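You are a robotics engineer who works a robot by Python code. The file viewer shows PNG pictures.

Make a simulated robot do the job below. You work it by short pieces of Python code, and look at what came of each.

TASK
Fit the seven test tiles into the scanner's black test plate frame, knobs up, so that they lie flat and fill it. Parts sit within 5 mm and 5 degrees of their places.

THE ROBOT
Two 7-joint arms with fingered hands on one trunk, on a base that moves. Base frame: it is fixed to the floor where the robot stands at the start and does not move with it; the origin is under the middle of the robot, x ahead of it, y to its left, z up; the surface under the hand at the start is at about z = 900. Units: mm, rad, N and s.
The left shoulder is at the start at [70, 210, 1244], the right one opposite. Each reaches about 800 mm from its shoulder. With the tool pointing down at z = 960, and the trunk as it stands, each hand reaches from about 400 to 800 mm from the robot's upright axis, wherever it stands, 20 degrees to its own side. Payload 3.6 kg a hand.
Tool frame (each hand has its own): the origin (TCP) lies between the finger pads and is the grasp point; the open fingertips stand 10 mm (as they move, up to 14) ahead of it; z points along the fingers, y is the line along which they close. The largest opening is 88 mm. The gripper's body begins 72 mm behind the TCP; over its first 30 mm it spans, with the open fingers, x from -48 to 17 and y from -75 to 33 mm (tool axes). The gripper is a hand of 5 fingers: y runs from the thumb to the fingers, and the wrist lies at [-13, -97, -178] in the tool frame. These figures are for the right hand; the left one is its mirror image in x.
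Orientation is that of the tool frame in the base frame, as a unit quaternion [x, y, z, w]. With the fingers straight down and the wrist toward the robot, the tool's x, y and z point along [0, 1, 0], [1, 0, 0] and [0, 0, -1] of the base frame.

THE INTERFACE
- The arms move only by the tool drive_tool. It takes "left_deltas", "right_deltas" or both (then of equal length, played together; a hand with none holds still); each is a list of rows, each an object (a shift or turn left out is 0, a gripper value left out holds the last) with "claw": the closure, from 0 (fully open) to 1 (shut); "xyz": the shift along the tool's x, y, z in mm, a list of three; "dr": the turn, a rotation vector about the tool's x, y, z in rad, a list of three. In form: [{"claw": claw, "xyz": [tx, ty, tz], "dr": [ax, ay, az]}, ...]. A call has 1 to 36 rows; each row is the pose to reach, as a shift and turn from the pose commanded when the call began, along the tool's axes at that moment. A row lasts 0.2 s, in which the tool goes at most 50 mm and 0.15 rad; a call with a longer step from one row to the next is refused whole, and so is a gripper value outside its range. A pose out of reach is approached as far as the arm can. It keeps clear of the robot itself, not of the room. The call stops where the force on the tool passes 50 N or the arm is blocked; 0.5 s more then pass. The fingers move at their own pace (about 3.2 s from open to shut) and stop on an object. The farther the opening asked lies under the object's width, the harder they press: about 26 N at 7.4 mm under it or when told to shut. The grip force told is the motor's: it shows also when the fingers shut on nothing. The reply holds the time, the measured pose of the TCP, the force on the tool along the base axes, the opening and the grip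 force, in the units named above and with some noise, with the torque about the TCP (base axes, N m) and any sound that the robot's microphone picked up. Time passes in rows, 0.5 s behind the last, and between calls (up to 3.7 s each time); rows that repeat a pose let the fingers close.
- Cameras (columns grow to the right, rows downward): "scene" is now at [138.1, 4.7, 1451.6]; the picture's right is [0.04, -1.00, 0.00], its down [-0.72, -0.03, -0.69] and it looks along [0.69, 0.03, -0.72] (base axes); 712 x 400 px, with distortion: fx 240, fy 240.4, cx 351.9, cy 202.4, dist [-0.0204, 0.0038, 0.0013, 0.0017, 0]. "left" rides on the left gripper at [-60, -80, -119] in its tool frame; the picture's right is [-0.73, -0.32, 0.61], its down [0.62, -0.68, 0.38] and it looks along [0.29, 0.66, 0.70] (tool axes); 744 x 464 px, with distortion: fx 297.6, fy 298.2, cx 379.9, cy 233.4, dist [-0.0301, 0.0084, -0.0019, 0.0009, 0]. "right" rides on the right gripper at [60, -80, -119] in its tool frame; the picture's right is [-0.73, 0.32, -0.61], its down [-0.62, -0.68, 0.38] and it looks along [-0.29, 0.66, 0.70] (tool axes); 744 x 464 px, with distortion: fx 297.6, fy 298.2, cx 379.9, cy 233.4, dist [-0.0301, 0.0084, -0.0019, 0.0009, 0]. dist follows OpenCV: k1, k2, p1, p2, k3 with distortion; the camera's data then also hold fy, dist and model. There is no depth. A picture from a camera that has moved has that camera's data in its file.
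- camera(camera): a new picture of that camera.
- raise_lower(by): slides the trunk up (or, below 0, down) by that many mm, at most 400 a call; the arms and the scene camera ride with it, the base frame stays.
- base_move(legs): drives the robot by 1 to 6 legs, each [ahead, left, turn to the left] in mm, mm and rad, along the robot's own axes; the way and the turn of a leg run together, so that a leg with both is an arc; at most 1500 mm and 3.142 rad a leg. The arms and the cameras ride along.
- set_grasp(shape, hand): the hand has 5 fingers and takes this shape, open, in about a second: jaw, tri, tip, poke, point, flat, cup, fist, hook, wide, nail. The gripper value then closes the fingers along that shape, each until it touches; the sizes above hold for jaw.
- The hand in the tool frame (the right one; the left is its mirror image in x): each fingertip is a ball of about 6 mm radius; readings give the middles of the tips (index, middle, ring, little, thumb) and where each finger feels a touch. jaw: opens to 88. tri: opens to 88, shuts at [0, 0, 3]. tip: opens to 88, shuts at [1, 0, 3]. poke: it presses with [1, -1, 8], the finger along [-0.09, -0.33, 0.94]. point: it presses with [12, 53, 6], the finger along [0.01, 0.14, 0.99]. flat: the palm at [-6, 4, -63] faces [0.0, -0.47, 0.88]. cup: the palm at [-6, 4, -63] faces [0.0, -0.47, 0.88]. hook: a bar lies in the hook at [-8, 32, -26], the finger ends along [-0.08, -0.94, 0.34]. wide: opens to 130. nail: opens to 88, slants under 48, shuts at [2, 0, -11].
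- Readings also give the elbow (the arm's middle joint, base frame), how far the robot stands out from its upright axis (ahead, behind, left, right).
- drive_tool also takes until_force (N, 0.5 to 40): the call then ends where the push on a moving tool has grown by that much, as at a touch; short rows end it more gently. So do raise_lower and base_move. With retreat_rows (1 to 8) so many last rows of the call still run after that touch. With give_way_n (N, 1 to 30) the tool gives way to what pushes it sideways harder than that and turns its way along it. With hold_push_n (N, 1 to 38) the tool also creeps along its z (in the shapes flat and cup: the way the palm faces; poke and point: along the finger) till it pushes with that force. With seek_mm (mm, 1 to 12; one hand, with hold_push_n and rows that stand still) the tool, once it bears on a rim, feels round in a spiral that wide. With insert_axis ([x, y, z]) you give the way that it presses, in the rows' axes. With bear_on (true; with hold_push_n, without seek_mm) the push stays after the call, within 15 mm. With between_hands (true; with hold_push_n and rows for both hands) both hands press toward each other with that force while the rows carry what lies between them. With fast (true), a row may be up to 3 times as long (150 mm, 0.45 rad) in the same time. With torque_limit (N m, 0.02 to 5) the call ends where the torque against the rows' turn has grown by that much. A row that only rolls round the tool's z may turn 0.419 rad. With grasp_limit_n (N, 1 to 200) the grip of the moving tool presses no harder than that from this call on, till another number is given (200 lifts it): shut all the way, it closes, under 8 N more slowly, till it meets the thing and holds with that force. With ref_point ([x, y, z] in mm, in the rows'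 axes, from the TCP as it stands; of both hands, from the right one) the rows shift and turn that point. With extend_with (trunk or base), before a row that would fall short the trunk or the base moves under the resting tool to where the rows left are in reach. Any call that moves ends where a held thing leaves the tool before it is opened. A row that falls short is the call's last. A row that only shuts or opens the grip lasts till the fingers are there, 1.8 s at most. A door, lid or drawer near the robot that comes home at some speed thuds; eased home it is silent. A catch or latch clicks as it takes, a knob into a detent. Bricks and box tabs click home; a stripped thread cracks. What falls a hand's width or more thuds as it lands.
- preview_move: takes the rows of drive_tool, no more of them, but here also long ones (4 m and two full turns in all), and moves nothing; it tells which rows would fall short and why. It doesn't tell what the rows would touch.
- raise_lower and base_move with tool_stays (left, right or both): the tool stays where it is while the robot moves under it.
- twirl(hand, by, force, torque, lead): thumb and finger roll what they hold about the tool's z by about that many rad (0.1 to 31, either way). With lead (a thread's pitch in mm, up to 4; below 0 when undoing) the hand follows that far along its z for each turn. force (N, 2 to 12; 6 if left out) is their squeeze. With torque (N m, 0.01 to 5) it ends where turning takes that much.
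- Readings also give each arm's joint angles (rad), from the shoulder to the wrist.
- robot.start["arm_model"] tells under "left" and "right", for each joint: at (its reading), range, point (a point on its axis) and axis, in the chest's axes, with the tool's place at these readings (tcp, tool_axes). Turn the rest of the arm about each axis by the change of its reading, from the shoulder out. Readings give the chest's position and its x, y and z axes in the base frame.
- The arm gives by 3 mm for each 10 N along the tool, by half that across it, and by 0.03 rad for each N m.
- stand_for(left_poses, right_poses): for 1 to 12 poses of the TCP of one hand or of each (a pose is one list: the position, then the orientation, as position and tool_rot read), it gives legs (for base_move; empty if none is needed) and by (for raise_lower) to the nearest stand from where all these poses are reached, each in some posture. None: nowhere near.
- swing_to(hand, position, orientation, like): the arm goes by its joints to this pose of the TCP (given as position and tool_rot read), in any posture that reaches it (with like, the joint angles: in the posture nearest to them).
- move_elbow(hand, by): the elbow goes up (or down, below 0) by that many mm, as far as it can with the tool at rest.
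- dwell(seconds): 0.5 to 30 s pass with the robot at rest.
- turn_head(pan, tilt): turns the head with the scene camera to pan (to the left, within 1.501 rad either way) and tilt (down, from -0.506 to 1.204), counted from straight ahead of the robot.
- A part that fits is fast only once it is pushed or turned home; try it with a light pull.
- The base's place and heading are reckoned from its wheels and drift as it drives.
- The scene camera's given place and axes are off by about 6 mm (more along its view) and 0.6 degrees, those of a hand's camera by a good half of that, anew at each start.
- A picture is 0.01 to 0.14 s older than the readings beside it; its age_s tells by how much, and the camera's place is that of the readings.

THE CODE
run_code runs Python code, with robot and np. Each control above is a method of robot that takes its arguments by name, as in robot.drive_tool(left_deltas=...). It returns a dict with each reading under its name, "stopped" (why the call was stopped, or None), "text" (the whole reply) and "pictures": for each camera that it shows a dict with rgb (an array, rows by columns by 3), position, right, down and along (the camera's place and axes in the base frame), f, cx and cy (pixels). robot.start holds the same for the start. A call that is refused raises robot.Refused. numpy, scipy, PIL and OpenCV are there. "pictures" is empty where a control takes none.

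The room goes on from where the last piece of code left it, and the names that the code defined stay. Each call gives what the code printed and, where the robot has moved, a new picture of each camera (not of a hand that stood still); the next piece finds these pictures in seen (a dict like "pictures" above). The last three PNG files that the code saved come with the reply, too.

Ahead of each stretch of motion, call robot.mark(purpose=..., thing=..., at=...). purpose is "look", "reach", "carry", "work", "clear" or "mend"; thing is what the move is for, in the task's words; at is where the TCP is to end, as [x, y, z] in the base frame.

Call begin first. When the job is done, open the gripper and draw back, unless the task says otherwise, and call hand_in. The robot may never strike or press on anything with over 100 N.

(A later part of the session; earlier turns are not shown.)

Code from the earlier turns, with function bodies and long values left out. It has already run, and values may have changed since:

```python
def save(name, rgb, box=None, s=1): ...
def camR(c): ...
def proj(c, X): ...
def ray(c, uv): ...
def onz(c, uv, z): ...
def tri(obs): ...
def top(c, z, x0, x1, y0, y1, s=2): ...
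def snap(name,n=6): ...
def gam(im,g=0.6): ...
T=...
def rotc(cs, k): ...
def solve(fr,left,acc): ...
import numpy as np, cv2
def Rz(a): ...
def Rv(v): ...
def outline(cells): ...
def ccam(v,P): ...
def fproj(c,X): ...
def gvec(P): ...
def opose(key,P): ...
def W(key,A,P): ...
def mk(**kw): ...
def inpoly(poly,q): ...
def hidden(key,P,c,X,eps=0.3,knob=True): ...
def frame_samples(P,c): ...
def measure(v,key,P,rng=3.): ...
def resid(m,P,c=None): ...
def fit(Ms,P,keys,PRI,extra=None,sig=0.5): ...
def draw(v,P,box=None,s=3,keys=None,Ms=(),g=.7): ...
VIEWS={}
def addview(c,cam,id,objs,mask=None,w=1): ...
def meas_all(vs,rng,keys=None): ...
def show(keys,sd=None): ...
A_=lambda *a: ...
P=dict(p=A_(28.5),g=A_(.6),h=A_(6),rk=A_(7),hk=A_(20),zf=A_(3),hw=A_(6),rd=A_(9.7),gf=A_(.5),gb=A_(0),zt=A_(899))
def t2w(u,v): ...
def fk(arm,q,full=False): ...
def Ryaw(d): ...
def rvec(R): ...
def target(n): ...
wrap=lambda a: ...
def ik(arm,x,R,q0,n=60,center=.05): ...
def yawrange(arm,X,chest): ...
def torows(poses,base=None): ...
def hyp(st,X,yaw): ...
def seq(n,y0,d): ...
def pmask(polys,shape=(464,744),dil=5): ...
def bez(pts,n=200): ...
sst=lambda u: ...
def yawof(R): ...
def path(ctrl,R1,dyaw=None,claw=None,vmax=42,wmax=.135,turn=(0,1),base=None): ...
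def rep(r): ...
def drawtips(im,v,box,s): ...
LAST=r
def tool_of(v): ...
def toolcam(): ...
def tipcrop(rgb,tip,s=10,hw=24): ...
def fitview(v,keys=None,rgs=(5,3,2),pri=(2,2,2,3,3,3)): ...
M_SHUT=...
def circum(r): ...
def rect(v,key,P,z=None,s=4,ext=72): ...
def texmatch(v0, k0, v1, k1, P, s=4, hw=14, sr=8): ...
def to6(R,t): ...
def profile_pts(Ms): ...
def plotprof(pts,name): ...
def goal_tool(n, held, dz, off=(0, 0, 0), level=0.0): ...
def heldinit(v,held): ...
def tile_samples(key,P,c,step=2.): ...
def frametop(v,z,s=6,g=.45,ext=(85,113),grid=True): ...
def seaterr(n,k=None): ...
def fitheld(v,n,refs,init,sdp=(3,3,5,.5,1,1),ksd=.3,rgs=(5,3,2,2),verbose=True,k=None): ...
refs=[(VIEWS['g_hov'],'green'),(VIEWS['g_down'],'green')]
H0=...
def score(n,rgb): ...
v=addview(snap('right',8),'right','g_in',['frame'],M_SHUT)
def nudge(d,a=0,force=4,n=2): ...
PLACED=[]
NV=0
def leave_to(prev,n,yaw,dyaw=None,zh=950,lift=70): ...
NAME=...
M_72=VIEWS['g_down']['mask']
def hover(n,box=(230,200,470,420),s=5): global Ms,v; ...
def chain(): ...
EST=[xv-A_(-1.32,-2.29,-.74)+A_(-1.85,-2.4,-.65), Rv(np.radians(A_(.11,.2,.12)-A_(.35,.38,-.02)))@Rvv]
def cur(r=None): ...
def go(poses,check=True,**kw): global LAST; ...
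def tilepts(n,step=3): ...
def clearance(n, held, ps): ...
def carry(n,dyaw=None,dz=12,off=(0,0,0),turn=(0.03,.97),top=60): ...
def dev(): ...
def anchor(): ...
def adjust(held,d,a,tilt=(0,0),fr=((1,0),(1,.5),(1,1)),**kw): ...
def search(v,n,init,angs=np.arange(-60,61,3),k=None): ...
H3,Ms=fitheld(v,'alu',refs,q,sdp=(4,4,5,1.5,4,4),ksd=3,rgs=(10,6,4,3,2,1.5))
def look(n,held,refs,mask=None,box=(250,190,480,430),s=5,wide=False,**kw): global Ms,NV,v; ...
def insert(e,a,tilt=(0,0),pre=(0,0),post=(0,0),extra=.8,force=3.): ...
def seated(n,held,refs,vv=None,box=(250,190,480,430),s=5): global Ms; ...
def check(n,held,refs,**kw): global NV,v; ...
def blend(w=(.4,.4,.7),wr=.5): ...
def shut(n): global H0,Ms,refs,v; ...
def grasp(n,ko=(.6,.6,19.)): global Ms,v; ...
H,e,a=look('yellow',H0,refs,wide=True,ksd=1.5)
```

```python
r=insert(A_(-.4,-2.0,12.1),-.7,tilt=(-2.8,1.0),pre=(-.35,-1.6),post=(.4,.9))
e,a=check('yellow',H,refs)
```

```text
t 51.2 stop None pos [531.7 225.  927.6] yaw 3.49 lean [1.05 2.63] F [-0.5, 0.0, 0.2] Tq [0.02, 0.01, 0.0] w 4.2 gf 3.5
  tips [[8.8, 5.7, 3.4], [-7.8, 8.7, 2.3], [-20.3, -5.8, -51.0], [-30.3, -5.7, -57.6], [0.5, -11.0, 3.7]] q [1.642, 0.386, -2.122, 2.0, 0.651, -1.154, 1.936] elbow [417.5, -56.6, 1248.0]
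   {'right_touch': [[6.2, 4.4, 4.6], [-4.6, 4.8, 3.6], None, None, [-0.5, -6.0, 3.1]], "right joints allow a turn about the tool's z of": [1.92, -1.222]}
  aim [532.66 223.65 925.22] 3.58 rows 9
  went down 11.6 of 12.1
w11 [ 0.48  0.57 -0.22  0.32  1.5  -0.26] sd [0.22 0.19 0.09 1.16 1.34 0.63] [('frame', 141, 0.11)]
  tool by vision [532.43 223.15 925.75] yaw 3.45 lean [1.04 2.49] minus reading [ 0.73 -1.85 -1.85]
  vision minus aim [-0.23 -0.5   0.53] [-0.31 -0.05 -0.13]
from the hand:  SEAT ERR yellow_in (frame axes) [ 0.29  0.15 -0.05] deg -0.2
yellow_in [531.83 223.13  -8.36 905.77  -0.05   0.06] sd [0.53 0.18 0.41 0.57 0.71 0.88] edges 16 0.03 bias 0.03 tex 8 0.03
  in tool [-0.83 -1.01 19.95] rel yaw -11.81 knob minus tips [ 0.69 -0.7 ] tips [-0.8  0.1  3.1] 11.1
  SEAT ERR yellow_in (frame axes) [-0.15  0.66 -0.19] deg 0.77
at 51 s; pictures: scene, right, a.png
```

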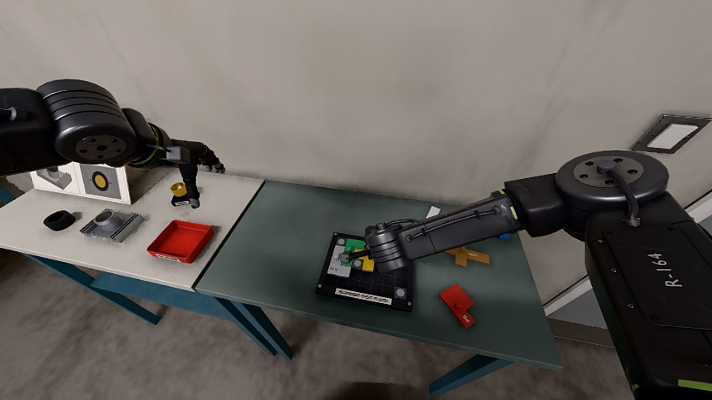

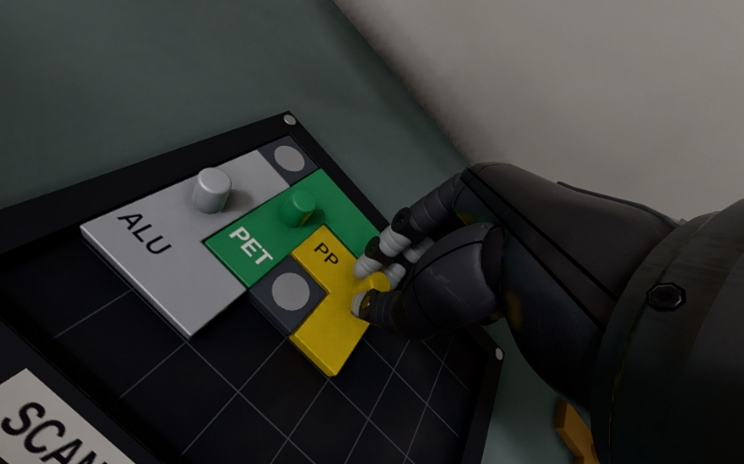

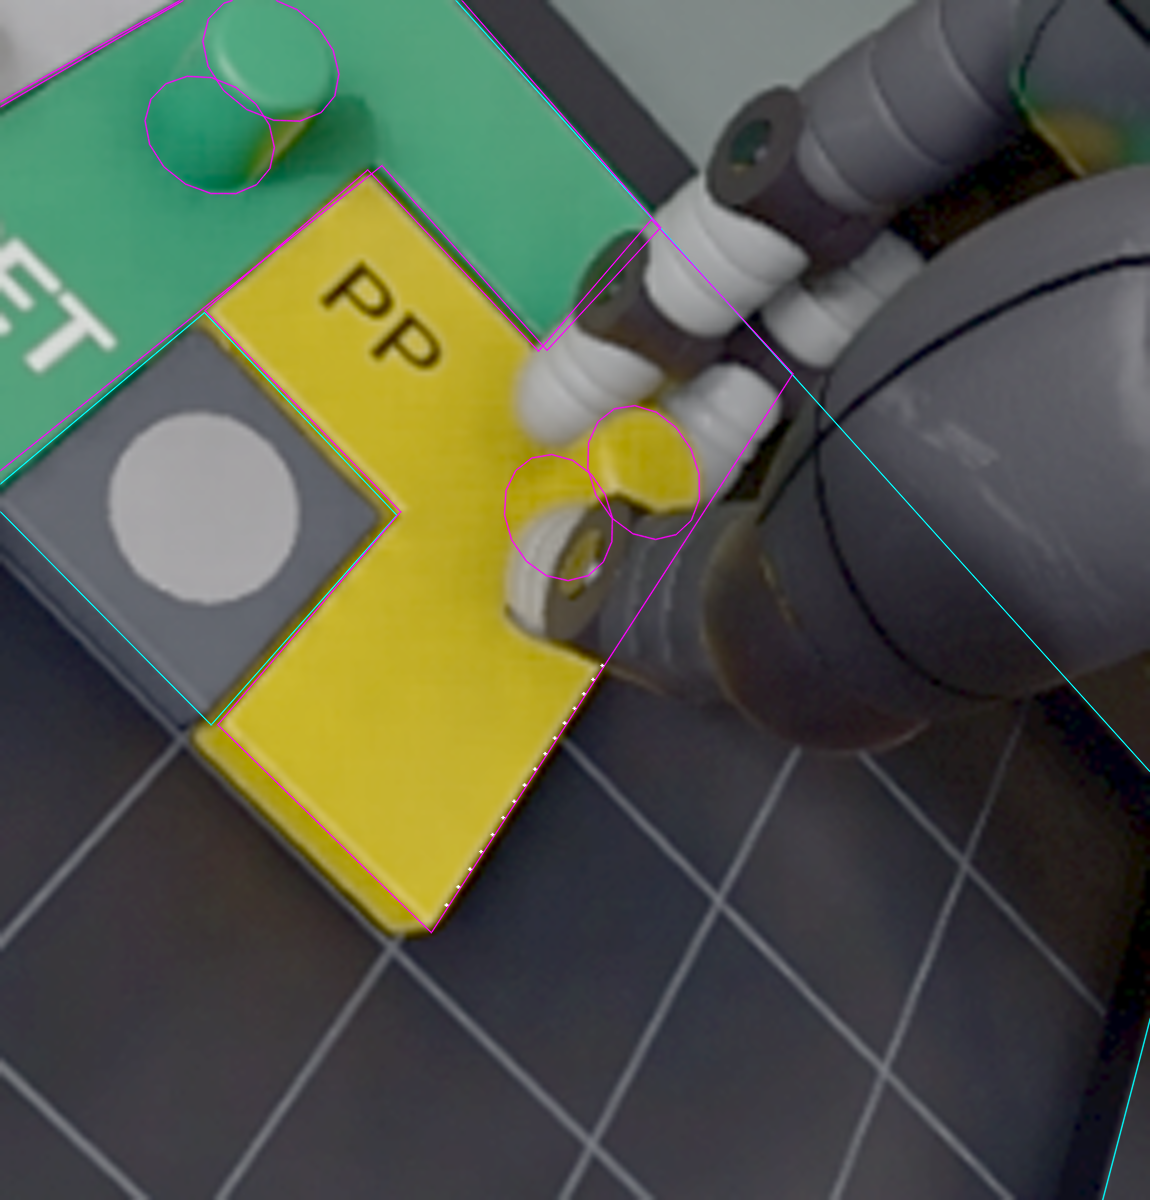

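```python
r=leave_to('yellow','white',58)
hover('white'); dev()
```

```text
t 53.0 stop None pos [531.7 224.9 927.2] yaw 3.49 lean [1.05 2.63] F [-0.3, 0.1, 0.0] Tq [0.02, 0.01, -0.01] w 24.4 gf 0.0
  tips [[7.1, 17.8, 3.0], [-6.4, 18.8, 3.1], [-21.3, -5.5, -46.0], [-30.4, -7.7, -53.4], [-0.5, -19.4, 2.5]] q [1.641, 0.386, -2.122, 2.0, 0.651, -1.154, 1.936] elbow [417.5, -56.6, 1248.0]
   {'left_mean force': [0.14, -0.19, -0.03], 'right_mean force': [0.11, 0.17, 0.21], "right joints allow a turn about the tool's z of": [1.92, -1.222]}
  aim [532.66 223.65 925.22] 3.58 rows 1
t 56.9 stop None pos [665.6  11.  953. ] yaw 57.7 lean [ 0.11 -0.03] F [0.3, -0.1, 0.3] Tq [-0.02, 0.02, 0.0] w 24.4 gf 0.0
  tips [[7.1, 17.8, 3.0], [-6.4, 18.8, 3.1], [-21.3, -5.5, -46.0], [-31.0, -6.8, -51.9], [-0.5, -19.4, 2.5]] q [1.487, 0.805, -1.81, 1.234, 2.108, -0.766, -0.857] elbow [354.9, -163.6, 1216.7]
   {"right joints allow a turn about the tool's z of": [0.349, -0.698]}
  aim [665.73   8.93 950.  ] 58.0 rows 13
white_hov [-0.65 -0.57 -1.92 -0.13  0.68 -3.46] sd [0.25 0.19 0.12 1.   1.37 0.56] [('white', 77, 0.24), ('brown', 62, 0.14), ('frame', 31, 0.09)]
  tool by vision [664.78   9.46 950.61] yaw 57.69 lean [ 0.14 -0.31] minus reading [-0.82 -1.54 -2.39]
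white [665.59   8.84 -28.37] change [-0.14 -0.09  0.05]
  vision minus aim [-0.95  0.53  0.61] [-0.31 -0.14 -0.31]
at 57 s; pictures: scene, right, a.png
```

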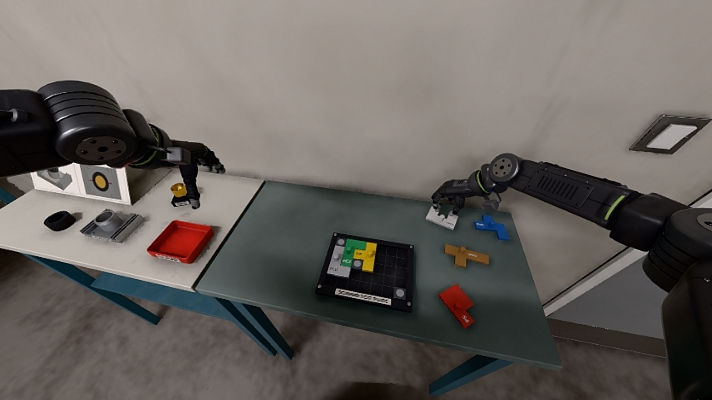

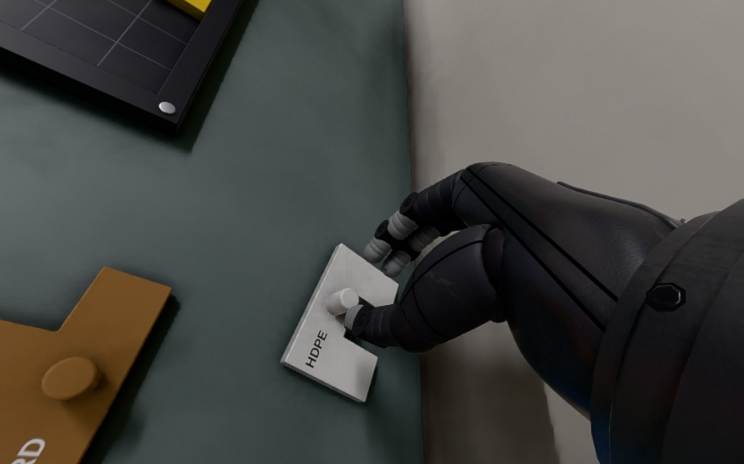

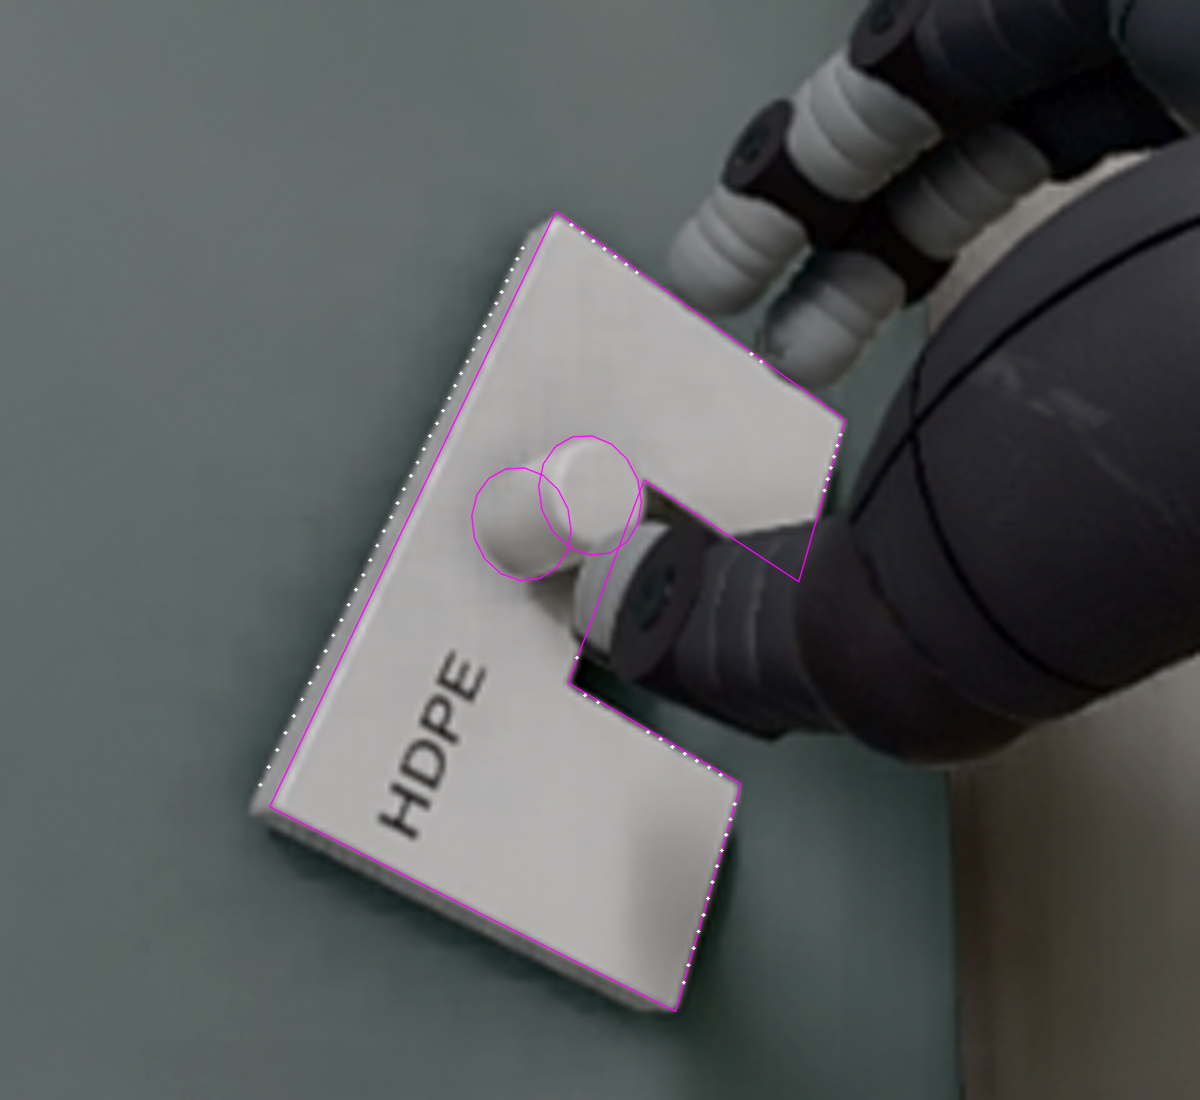

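```python
def pre_carry(n,dyaw):
    x0,R0=cur(); X=A_(*target(n)[:2],960); R=Rz(np.radians(dyaw))@R0
    ps=path([x0+[0,0,35],X+[0,0,35],X],R,dyaw=dyaw,vmax=32,turn=(.03,.97))+[(X-[0,0,36],R)]
    t=robot.preview_move(right_deltas=torows(ps))['text']; print(dyaw,len(ps),t[:250].split('\n')[0]); return 'every row' in t
ok=[pre_carry('white',d) for d in(-160.8,-170)]
GL=7
def shut(n):
    global v,Ms,H0,refs
    hv=VIEWS[n+'_hov']; dn=VIEWS[n+'_down']; x,R=tool_of(dn)
    go([(*cur(),1.0),(*cur(),1.0)],check=False,grasp_limit_n=GL)
    v=addview(snap('right',8),'right',n+'_grip',hv['objs'],M_SHUT); v['r']=LAST
    v['position']=dn['position']; v['R0']=dn['R0']; P['v_'+v['id']]=P['v_'+dn['id']].copy()
    refs=[(hv,n),(dn,n)]; i6=search(v,n,to6(*opose(n,P)),np.arange(-20,21,2),k=n+'_g')
    H0,Ms=fitheld(v,n,refs,i6,ksd=1.5,rgs=(6,4,3,2,1.5),k=n+'_g')
    save('a.png',draw(v,P,(230,200,470,440),5,Ms=Ms))
if ok[0]: grasp('white',ko=(.9,.6,18.6))
```

```text
-160.8 25 every row is in reach
-170 26 right hand would fall short: row 24 (row 24: joint 3, 6 at its end (1 is at the shoulder); short by 6.0 mm and 0.052 rad; another posture of the arm reaches the last pose; with extend_with the robot looks for a place from which the rows are in reach)
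  vision minus aim [-0.95  0.53  0.61] [-0.31 -0.14 -0.31]
t 59.0 stop None pos [665.4   9.5 918.9] yaw 57.7 lean [ 0.11 -0.03] F [0.3, 0.3, -0.7] Tq [0.02, 0.01, 0.01] w 20.8 gf 0.0
  tips [[7.1, 17.8, 3.0], [-7.6, 15.9, 3.3], [-21.3, -5.5, -46.0], [-31.0, -6.8, -51.9], [-0.1, -17.3, 3.2]] q [1.424, 0.773, -1.819, 1.171, 2.15, -0.724, -0.932] elbow [356.4, -153.6, 1203.2]
   {"right joints allow a turn about the tool's z of": [0.349, -0.698]}
  aim [666.03   7.85 918.03] 57.85 rows 6
white_down [-0.12  1.6  -1.42 -0.43 -1.23 -0.36] sd [0.31 0.34 0.18 2.21 1.88 1.46] [('white', 76, 0.13), ('brown', 43, 0.25)]
  tool by vision [665.17   6.64 918.06] yaw 57.66 lean [-0.01 -0.23] minus reading [-0.23 -2.86 -0.84]
  vision minus aim [-0.86 -1.21  0.04] [-0.23  0.01 -0.19]
knob base in tool [ 0.86  2.15 18.63]
t 60.8 stop None pos [665.4   9.5 918.7] yaw 57.7 lean [ 0.11 -0.03] F [0.7, 1.0, 0.0] Tq [0.02, -0.03, 0.02] w 4.4 gf 6.9
  tips [[8.2, 8.0, 4.1], [-7.1, 8.2, 3.1], [-19.7, -6.0, -51.8], [-29.7, -7.6, -56.6], [-0.2, -8.4, 1.7]] q [1.424, 0.773, -1.819, 1.171, 2.15, -0.724, -0.932] elbow [356.4, -153.6, 1203.2]
   {'left_mean force': [0.16, 0.03, -0.1], 'right_mean force': [0.08, 0.16, 0.03], 'right_touch': [[4.6, 5.7, 3.8], [-4.1, 5.8, 4.0], None, None, [-0.4, -5.1, 2.8]], "right joints allow a turn about the tool's z of": [0.349, -0.698]}
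  aim [666.03   7.85 918.03] 57.85 rows 2
white_g [665.96   9.24 -27.69 899.49  -1.95  -1.1 ] sd [0.32 0.08 0.11 0.43 0.19 0.23] edges 82 0.24 bias -0.58 tex 8 2.04
  in tool [ 0.76  2.68 18.56] rel yaw -85.35 knob minus tips [0.8 1.3] tips [0.5 1.6 3. ] 10.0
at 61 s; pictures: scene, right, a.png
```

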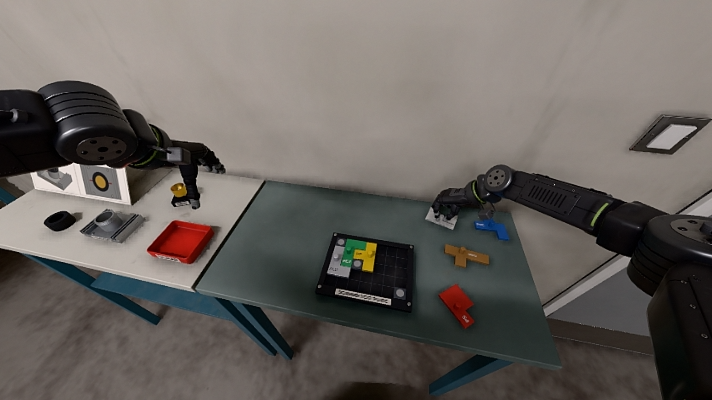

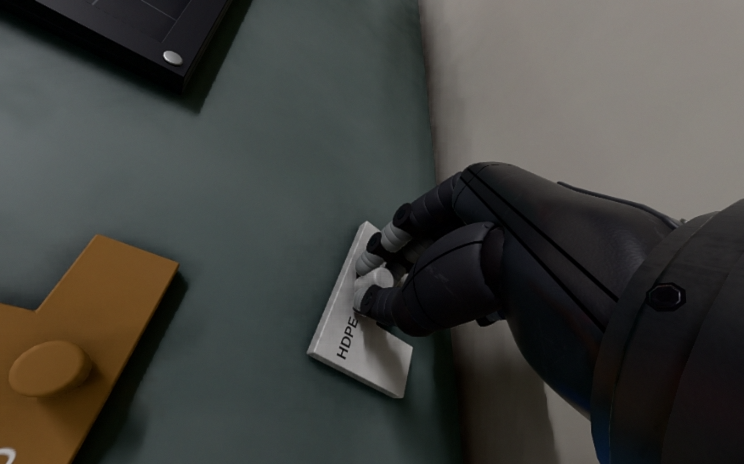

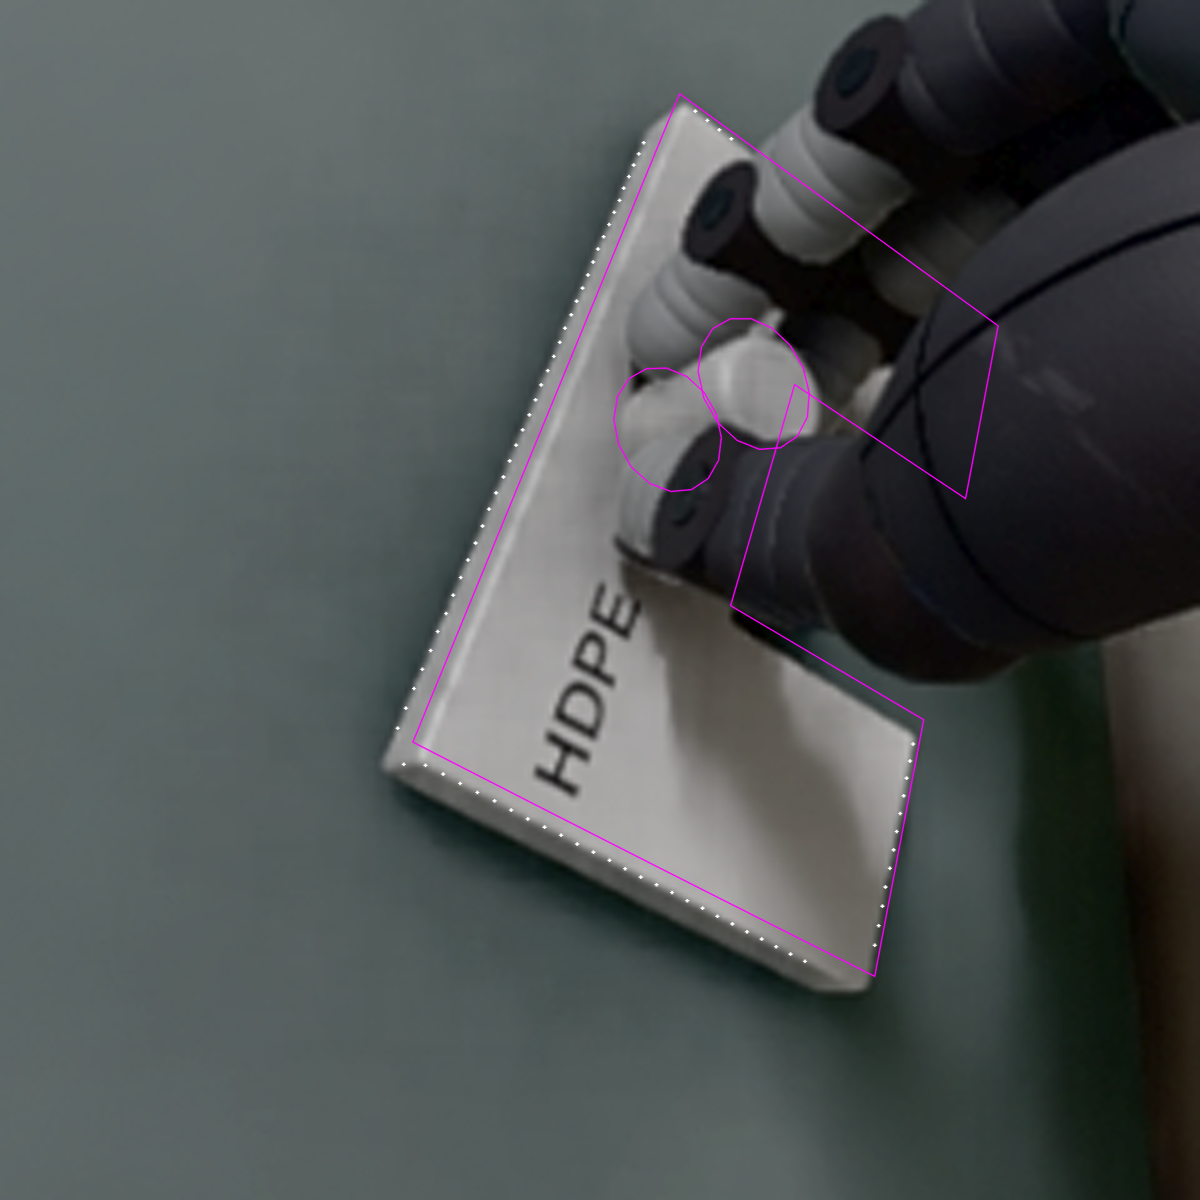

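```python
H0,Ms=fitheld(v,'white',refs,to6(*opose('white',P)),ksd=1.5,rgs=(2.5,1.5,1.5),k='white_g')
save('a.png',draw(v,P,(230,200,470,440),5,Ms=Ms))
def carry_path(n,dyaw=None,dz=12,off=(0,0,0),turn=(0.03,.97),top=60):
    X,R=goal_tool(n,H0,dz,off); x0,R0=cur()
    up=[(x0+[0,0,4],R0),(x0+[0,0,15],R0),(x0+[0,0,32],R0)]
    mid=path([x0+[0,0,top+10],X+[0,0,top-8],X+[0,0,18]],R,dyaw=None if dyaw is None else dyaw+wrap(yawof(R)-yawof(R0)-dyaw),vmax=32,turn=turn,base=up[-1])
    return up+[p[:2] for p in mid]+[(X+[0,0,9],R),(X+[0,0,3],R),(X,R)]
ps=carry_path('white',-160,dz=16); X,R=ps[-1]; print(len(ps),X,yawof(R),clearance('white',H0,ps))
for dy in(0,-3,-6):
    for tl in(0,3,6):
        t=robot.preview_move(right_deltas=torows(ps+[(X-[0,0,8],Rv(np.radians([0,tl,dy]))@R),(X-[0,0,17],Rv(np.radians([0,tl,dy]))@R)]))['text']; print(dy,tl,t.split('\n')[0][:150])
```

```text
white_g [665.6    7.79 -27.65 899.61  -0.68   0.48] sd [0.25 0.05 0.1  0.35 0.19 0.17] edges 93 0.11 bias 0.39 tex 9 0.98
  in tool [ 0.29  1.26 18.45] rel yaw -85.31 knob minus tips [-0.22 -0.17] tips [0.5 1.6 3. ] 10.0
30 [550.65997243 164.01685636 940.40334397] -103.82387774747282 ((np.float64(8.1), 'yellow'), np.float64(18.8))
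0 0 every row is in reach
0 3 every row is in reach
0 6 right hand would fall short: row 31, 32 (row 31: joint 3, 6 at its end (1 is at the shoulder); short by 3.0 mm and 0.052 rad; no clear posture reaches
-3 0 every row is in reach
-3 3 every row is in reach
-3 6 right hand would fall short: row 31, 32 (row 31: joint 3, 6 at its end (1 is at the shoulder); short by 4.0 mm and 0.07 rad; no clear posture reaches 
-6 0 every row is in reach
-6 3 right hand would fall short: row 32 (row 32: joint 3, 6 at its end (1 is at the shoulder); short by 7.0 mm and 0.035 rad; the last pose is in reach wi
-6 6 right hand would fall short: row 31, 32 (row 31: joint 3, 6 at its end (1 is at the shoulder); short by 4.0 mm and 0.087 rad; no clear posture reaches
at 61 s; pictures: scene, a.png
```

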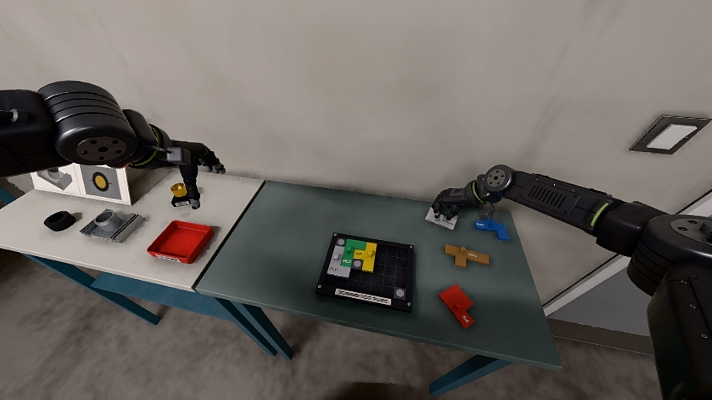

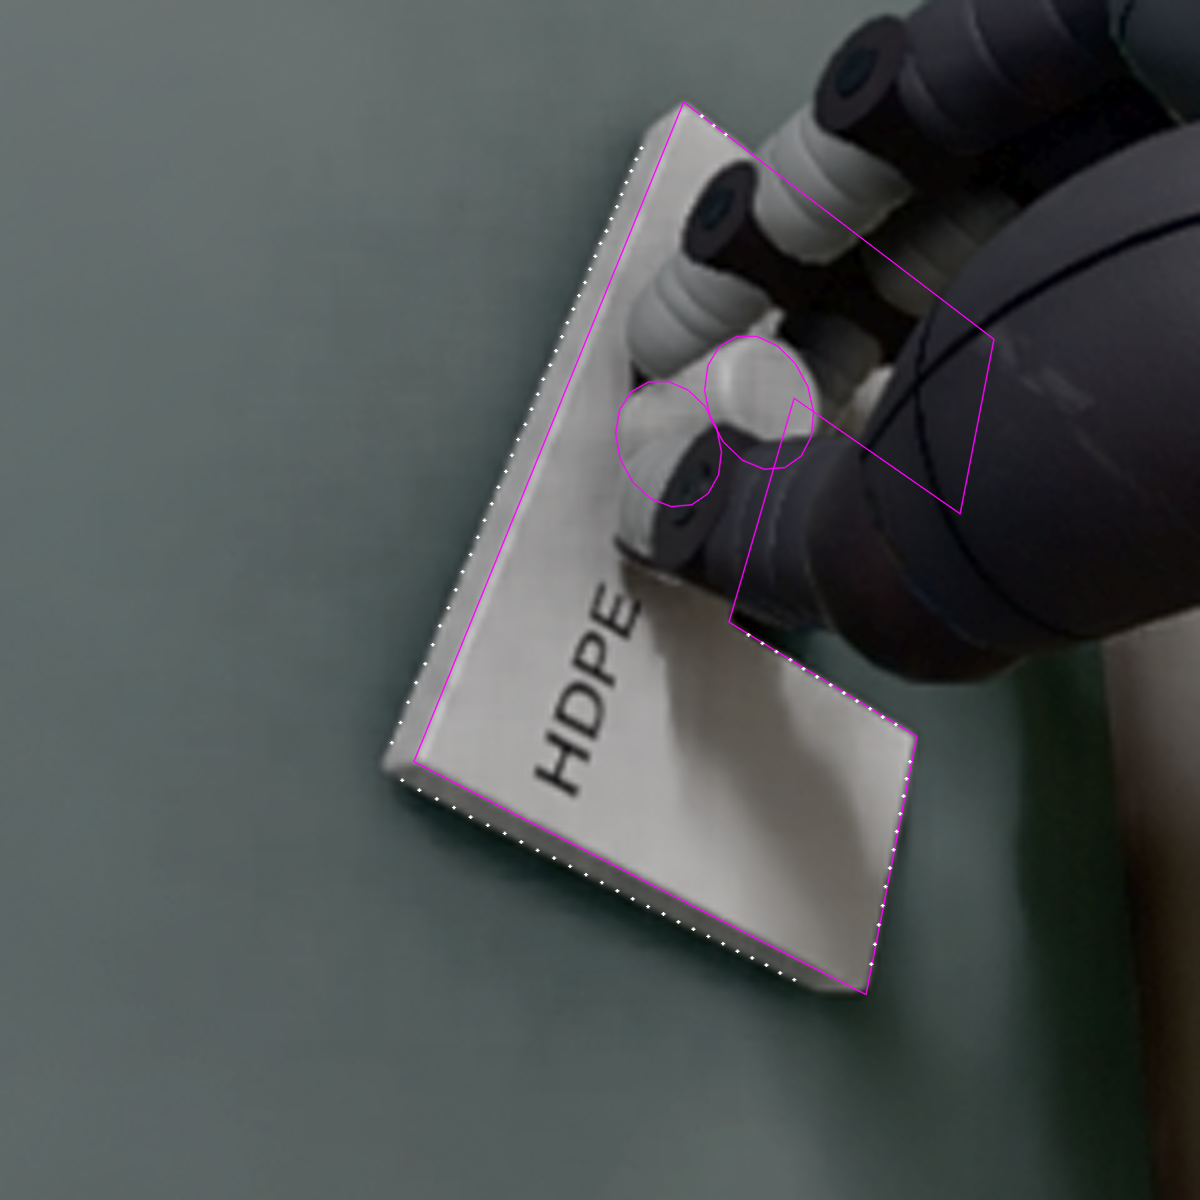

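```python
def carry(n,dyaw=None,dz=12,**kw):
    ps=carry_path(n,dyaw,dz,**kw); X,R=ps[-1]; cl=clearance(n,H0,ps); print('goal',np.round(X,1),round(yawof(R),1),'clearance',cl,'rows',len(ps))
    assert cl[0][0]>5 and cl[1]>10
    robot.mark(purpose='carry',thing=NAME[n],at=list(X-[0,0,dz]))
    return go(ps)
EST[0]=EST[0]+[-.3,-.4,0]
r=carry('white',-160,dz=15,off=(-1.5,0,0))
H,e,a=look('white',H0,refs,wide=True,ksd=1.5,sdp=(3,3,5,.5,3,3)); dev()
```

```text
goal [549.2 164.3 939.4] -103.8 clearance ((np.float64(8.1), 'yellow'), np.float64(19.1)) rows 30
t 68.1 stop None pos [549.2 166.  940.1] yaw -103.67 lean [ 0.23 -0.03] F [0.6, -0.7, -0.5] Tq [-0.02, 0.0, -0.01] w 3.9 gf 6.4
  tips [[8.1, 8.6, 4.1], [-7.9, 9.8, 4.3], [-21.4, -5.0, -54.5], [-30.5, -5.2, -58.9], [1.5, -7.8, 2.2]] q [1.883, -0.12, -2.515, 1.36, 2.089, -1.4, 2.909] elbow [417.4, 90.4, 1312.9]
   {'right_touch': [[4.8, 5.6, 3.7], [-5.2, 6.5, 3.9], None, None, [-1.2, -4.1, 2.6]], "right joints allow a turn about the tool's z of": [0.0, -2.618]}
  aim [549.18 164.25 939.4 ] -103.82 rows 30
w12 [ 0.4  -1.33  1.65  1.57 -0.17 -0.54] sd [0.53 0.65 0.59 2.66 2.28 2.25] [('frame', 54, 0.11)]
  tool by vision [548.25 164.07 938.86] yaw -103.7 lean [0.09 0.03] minus reading [-0.95 -1.93 -1.24]
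white_h [548.88 163.17 166.68 920.48   3.23  -2.58] sd [0.22 0.12 0.1  0.36 0.19 0.15] edges 92 0.09 bias 0.3 tex 9 1.01
  in tool [ 0.79  0.75 18.38] rel yaw -89.61 knob minus tips [ 0.76 -0.79] tips [-0.4  2.5  3.5] 10.5
  SEAT ERR white_h (frame axes) [-1.81  0.17 14.53] deg -4.19
  vision minus aim [-0.93 -0.18 -0.54] [ 0.03 -0.09  0.12]
at 68 s; pictures: scene, right, a.png
```

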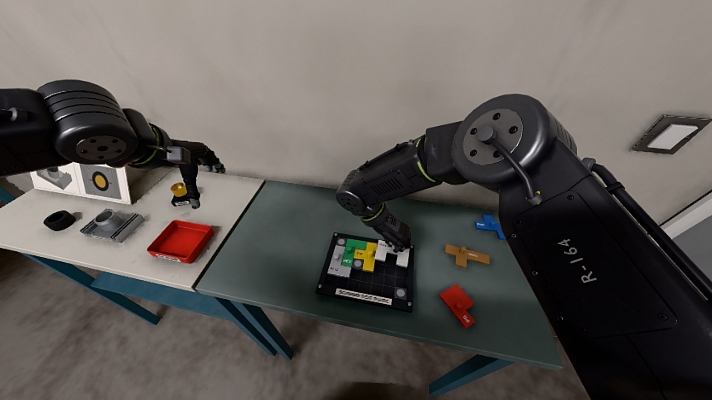

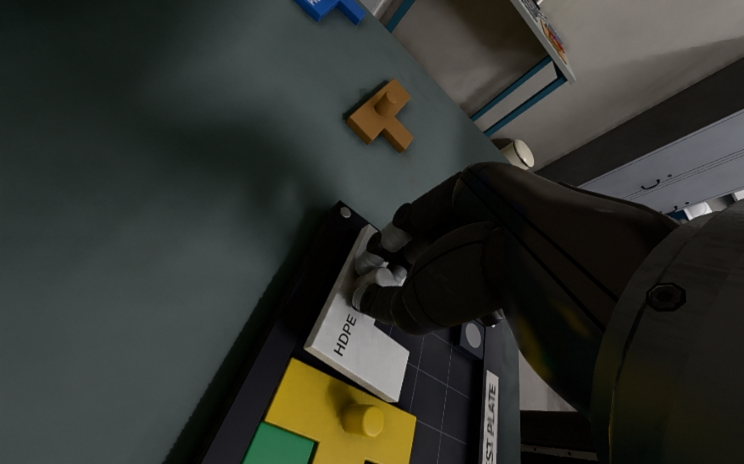

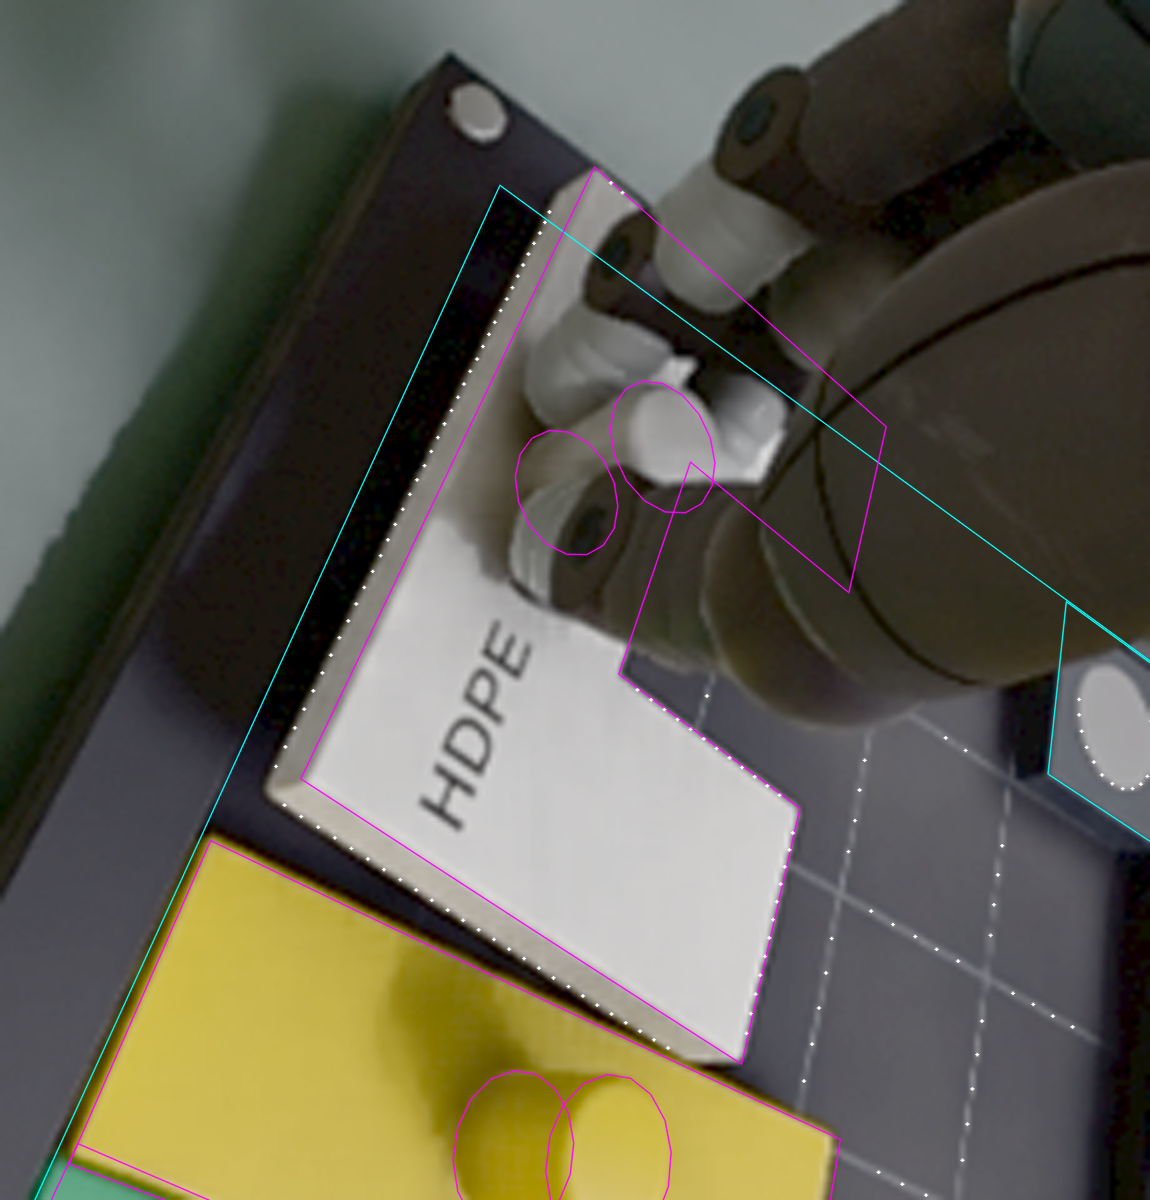

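```python
r=adjust(H,(.3,-.05,-4.3),4.2,tilt=(-2.9,2.2),fr=((.2,.5),(.7,1),(1,1)))
H,e,a=look('white',H,refs,wide=True,ksd=1.5,sdp=(3,3,5,.5,3,3)); dev()
```

```text
t 69.3 stop None pos [548.2 165.8 935.4] yaw -99.3 lean [-1.82 -2.61] F [0.3, -0.6, 0.2] Tq [-0.03, 0.02, 0.0] w 4.5 gf 7.0
  tips [[6.2, 7.7, 2.6], [-7.9, 9.8, 4.3], [-21.4, -5.0, -54.5], [-30.5, -5.2, -58.9], [-0.3, -8.9, 1.4]] q [1.871, -0.171, -2.553, 1.326, 2.093, -1.415, 2.833] elbow [417.8, 104.5, 1305.7]
   {'right_touch': [[5.0, 5.6, 3.2], [-5.4, 5.5, 4.6], None, None, [-0.2, -4.8, 3.1]], "right joints allow a turn about the tool's z of": [0.0, -2.443]}
  aim [550.07 165.07 935.05] -99.62 rows 3
w13 [ 0.18 -1.07 -0.36  0.27  1.25 -1.28] sd [0.49 0.62 0.5  2.57 2.12 2.15] [('frame', 66, 0.1)]
  tool by vision [548.39 164.42 934.86] yaw -99.34 lean [-1.8  -2.57] minus reading [ 0.19 -1.38 -0.54]
white_h [546.83 163.25 175.56 916.61   0.46  -8.32] sd [0.28 0.18 0.14 0.4  0.23 0.29] edges 70 0.56 bias 0.82 tex 0 
  in tool [-0.92  0.5  18.33] rel yaw -85.1 knob minus tips [-1.58  0.45] tips [-2.   1.3  2.8] 10.4
  SEAT ERR white_h (frame axes) [-3.85 -0.08 10.66] deg 4.69
  vision minus aim [-1.68 -0.65 -0.18] [ 0.41 -0.27  0.29]
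at 69 s; pictures: scene, right, a.png
```

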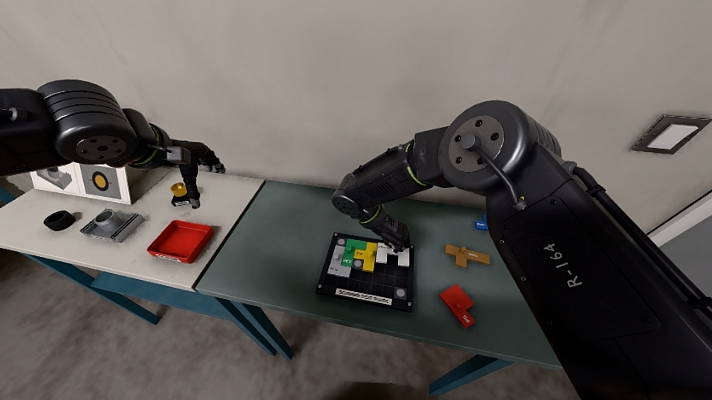

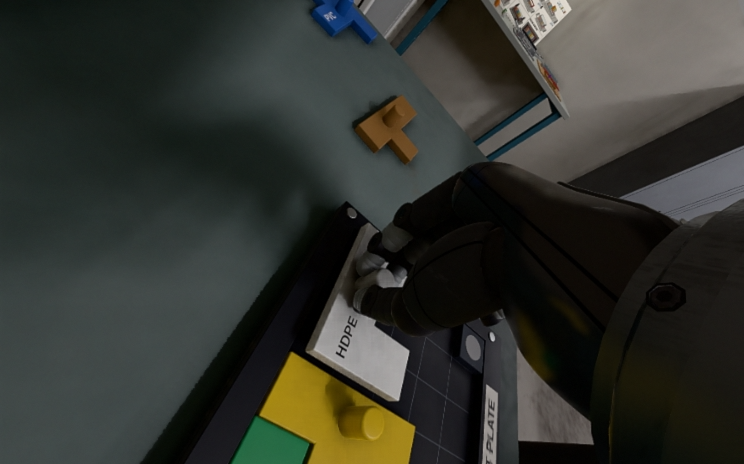

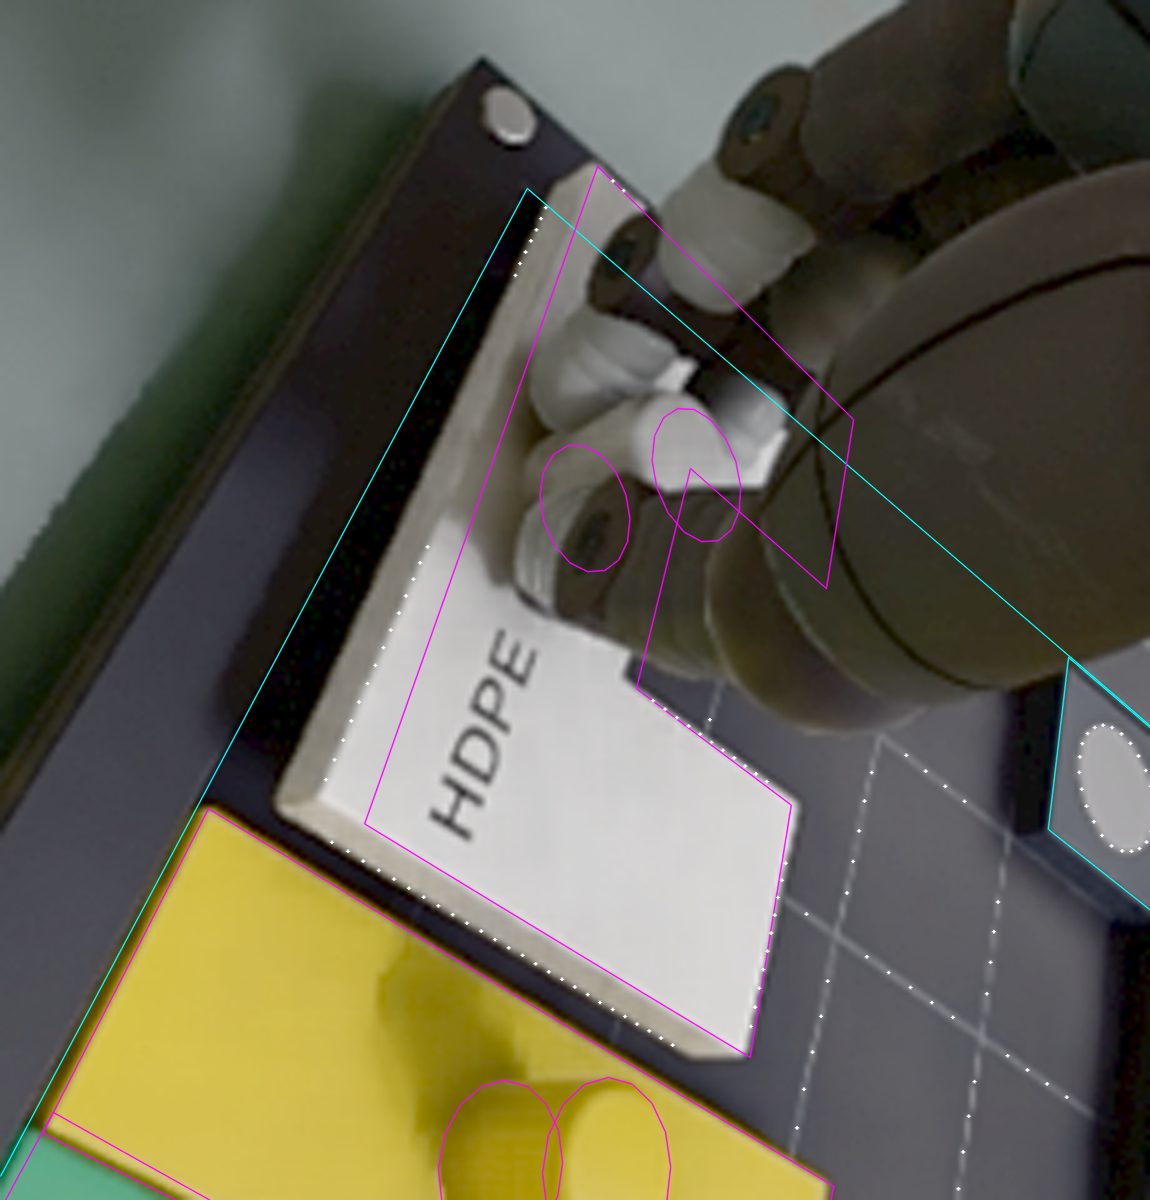

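```python
def fitbest(v,n,refs,q0,k=None,angs=(0,-1.5,1.5,-3,3,-5,5),sdp=(3,3,5,.5,3,3),ksd=1.5):
    k=k or n+'_h'; res=[]
    for da in angs:
        q=np.array(q0,float); q[2]+=da
        try: fitheld(v,n,[],q,sdp=sdp,ksd=ksd,rgs=(4,3,2,1.5),verbose=False,k=k)
        except Exception as ex: continue
        m=measure(v,k,P,1.5); e=resid(m,P); res.append((np.exp(-((e-np.clip(np.median(e),-.6,.1))/.3)**2).sum(),P[k].copy()))
    res.sort(key=lambda t:-t[0]); print('starts',[(round(a),round(b[2],1)) for a,b in res])
    q=res[0][1]; q[3]=q0[3]
    return fitheld(v,n,refs,q,sdp=sdp,ksd=ksd,rgs=(2,1.5,1.5),k=k)
refs=[(VIEWS['white_down'],'white')]
q0=heldinit(v,H); q0[2]=171.5; q0[4:]=0,-1; q0[0]+=1.2
H,Ms=fitbest(v,'white',refs,q0); e,a=seaterr('white')
save('a.png',draw(v,P,(250,190,480,430),5,Ms=Ms,g=.5))
def look(n,held,refs,box=(250,190,480,430),s=5,**kw):
    global NV,v,Ms
    NV+=1; oth=[q for q in T if q not in PLACED and q!=n]
    v=addview(snap('right',8),'right','w%d'%NV,['frame']+[q+'_in' for q in PLACED]+oth,M_SHUT); v['r']=LAST
    P[n+'_h']=heldinit(v,held); v['objs'].append(n+'_h'); Mf=fitview(v,['frame']+oth,rgs=(6,3,2))
    h,Ms=fitbest(v,n,refs,heldinit(v,held),**kw); e,a=seaterr(n)
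    save('a.png',draw(v,P,box,s,Ms=Ms+Mf,g=.5)); return h,e,a
```

```text
starts [(89, np.float64(173.0)), (89, np.float64(173.0)), (89, np.float64(173.0)), (89, np.float64(173.0)), (89, np.float64(173.0)), (89, np.float64(173.0)), (89, np.float64(173.0))]
white_h [548.25 162.85 173.04 916.57  -0.45  -1.66] sd [0.23 0.15 0.11 0.36 0.21 0.27] edges 92 0.05 bias 0.35 tex 0 
  in tool [ 0.55  0.67 18.35] rel yaw -87.63 knob minus tips [1.67 0.07] tips [-2.   1.3  2.8] 10.4
  SEAT ERR white_h (frame axes) [-2.38 -0.26 10.61] deg 2.17
at 69 s; pictures: a.png
```

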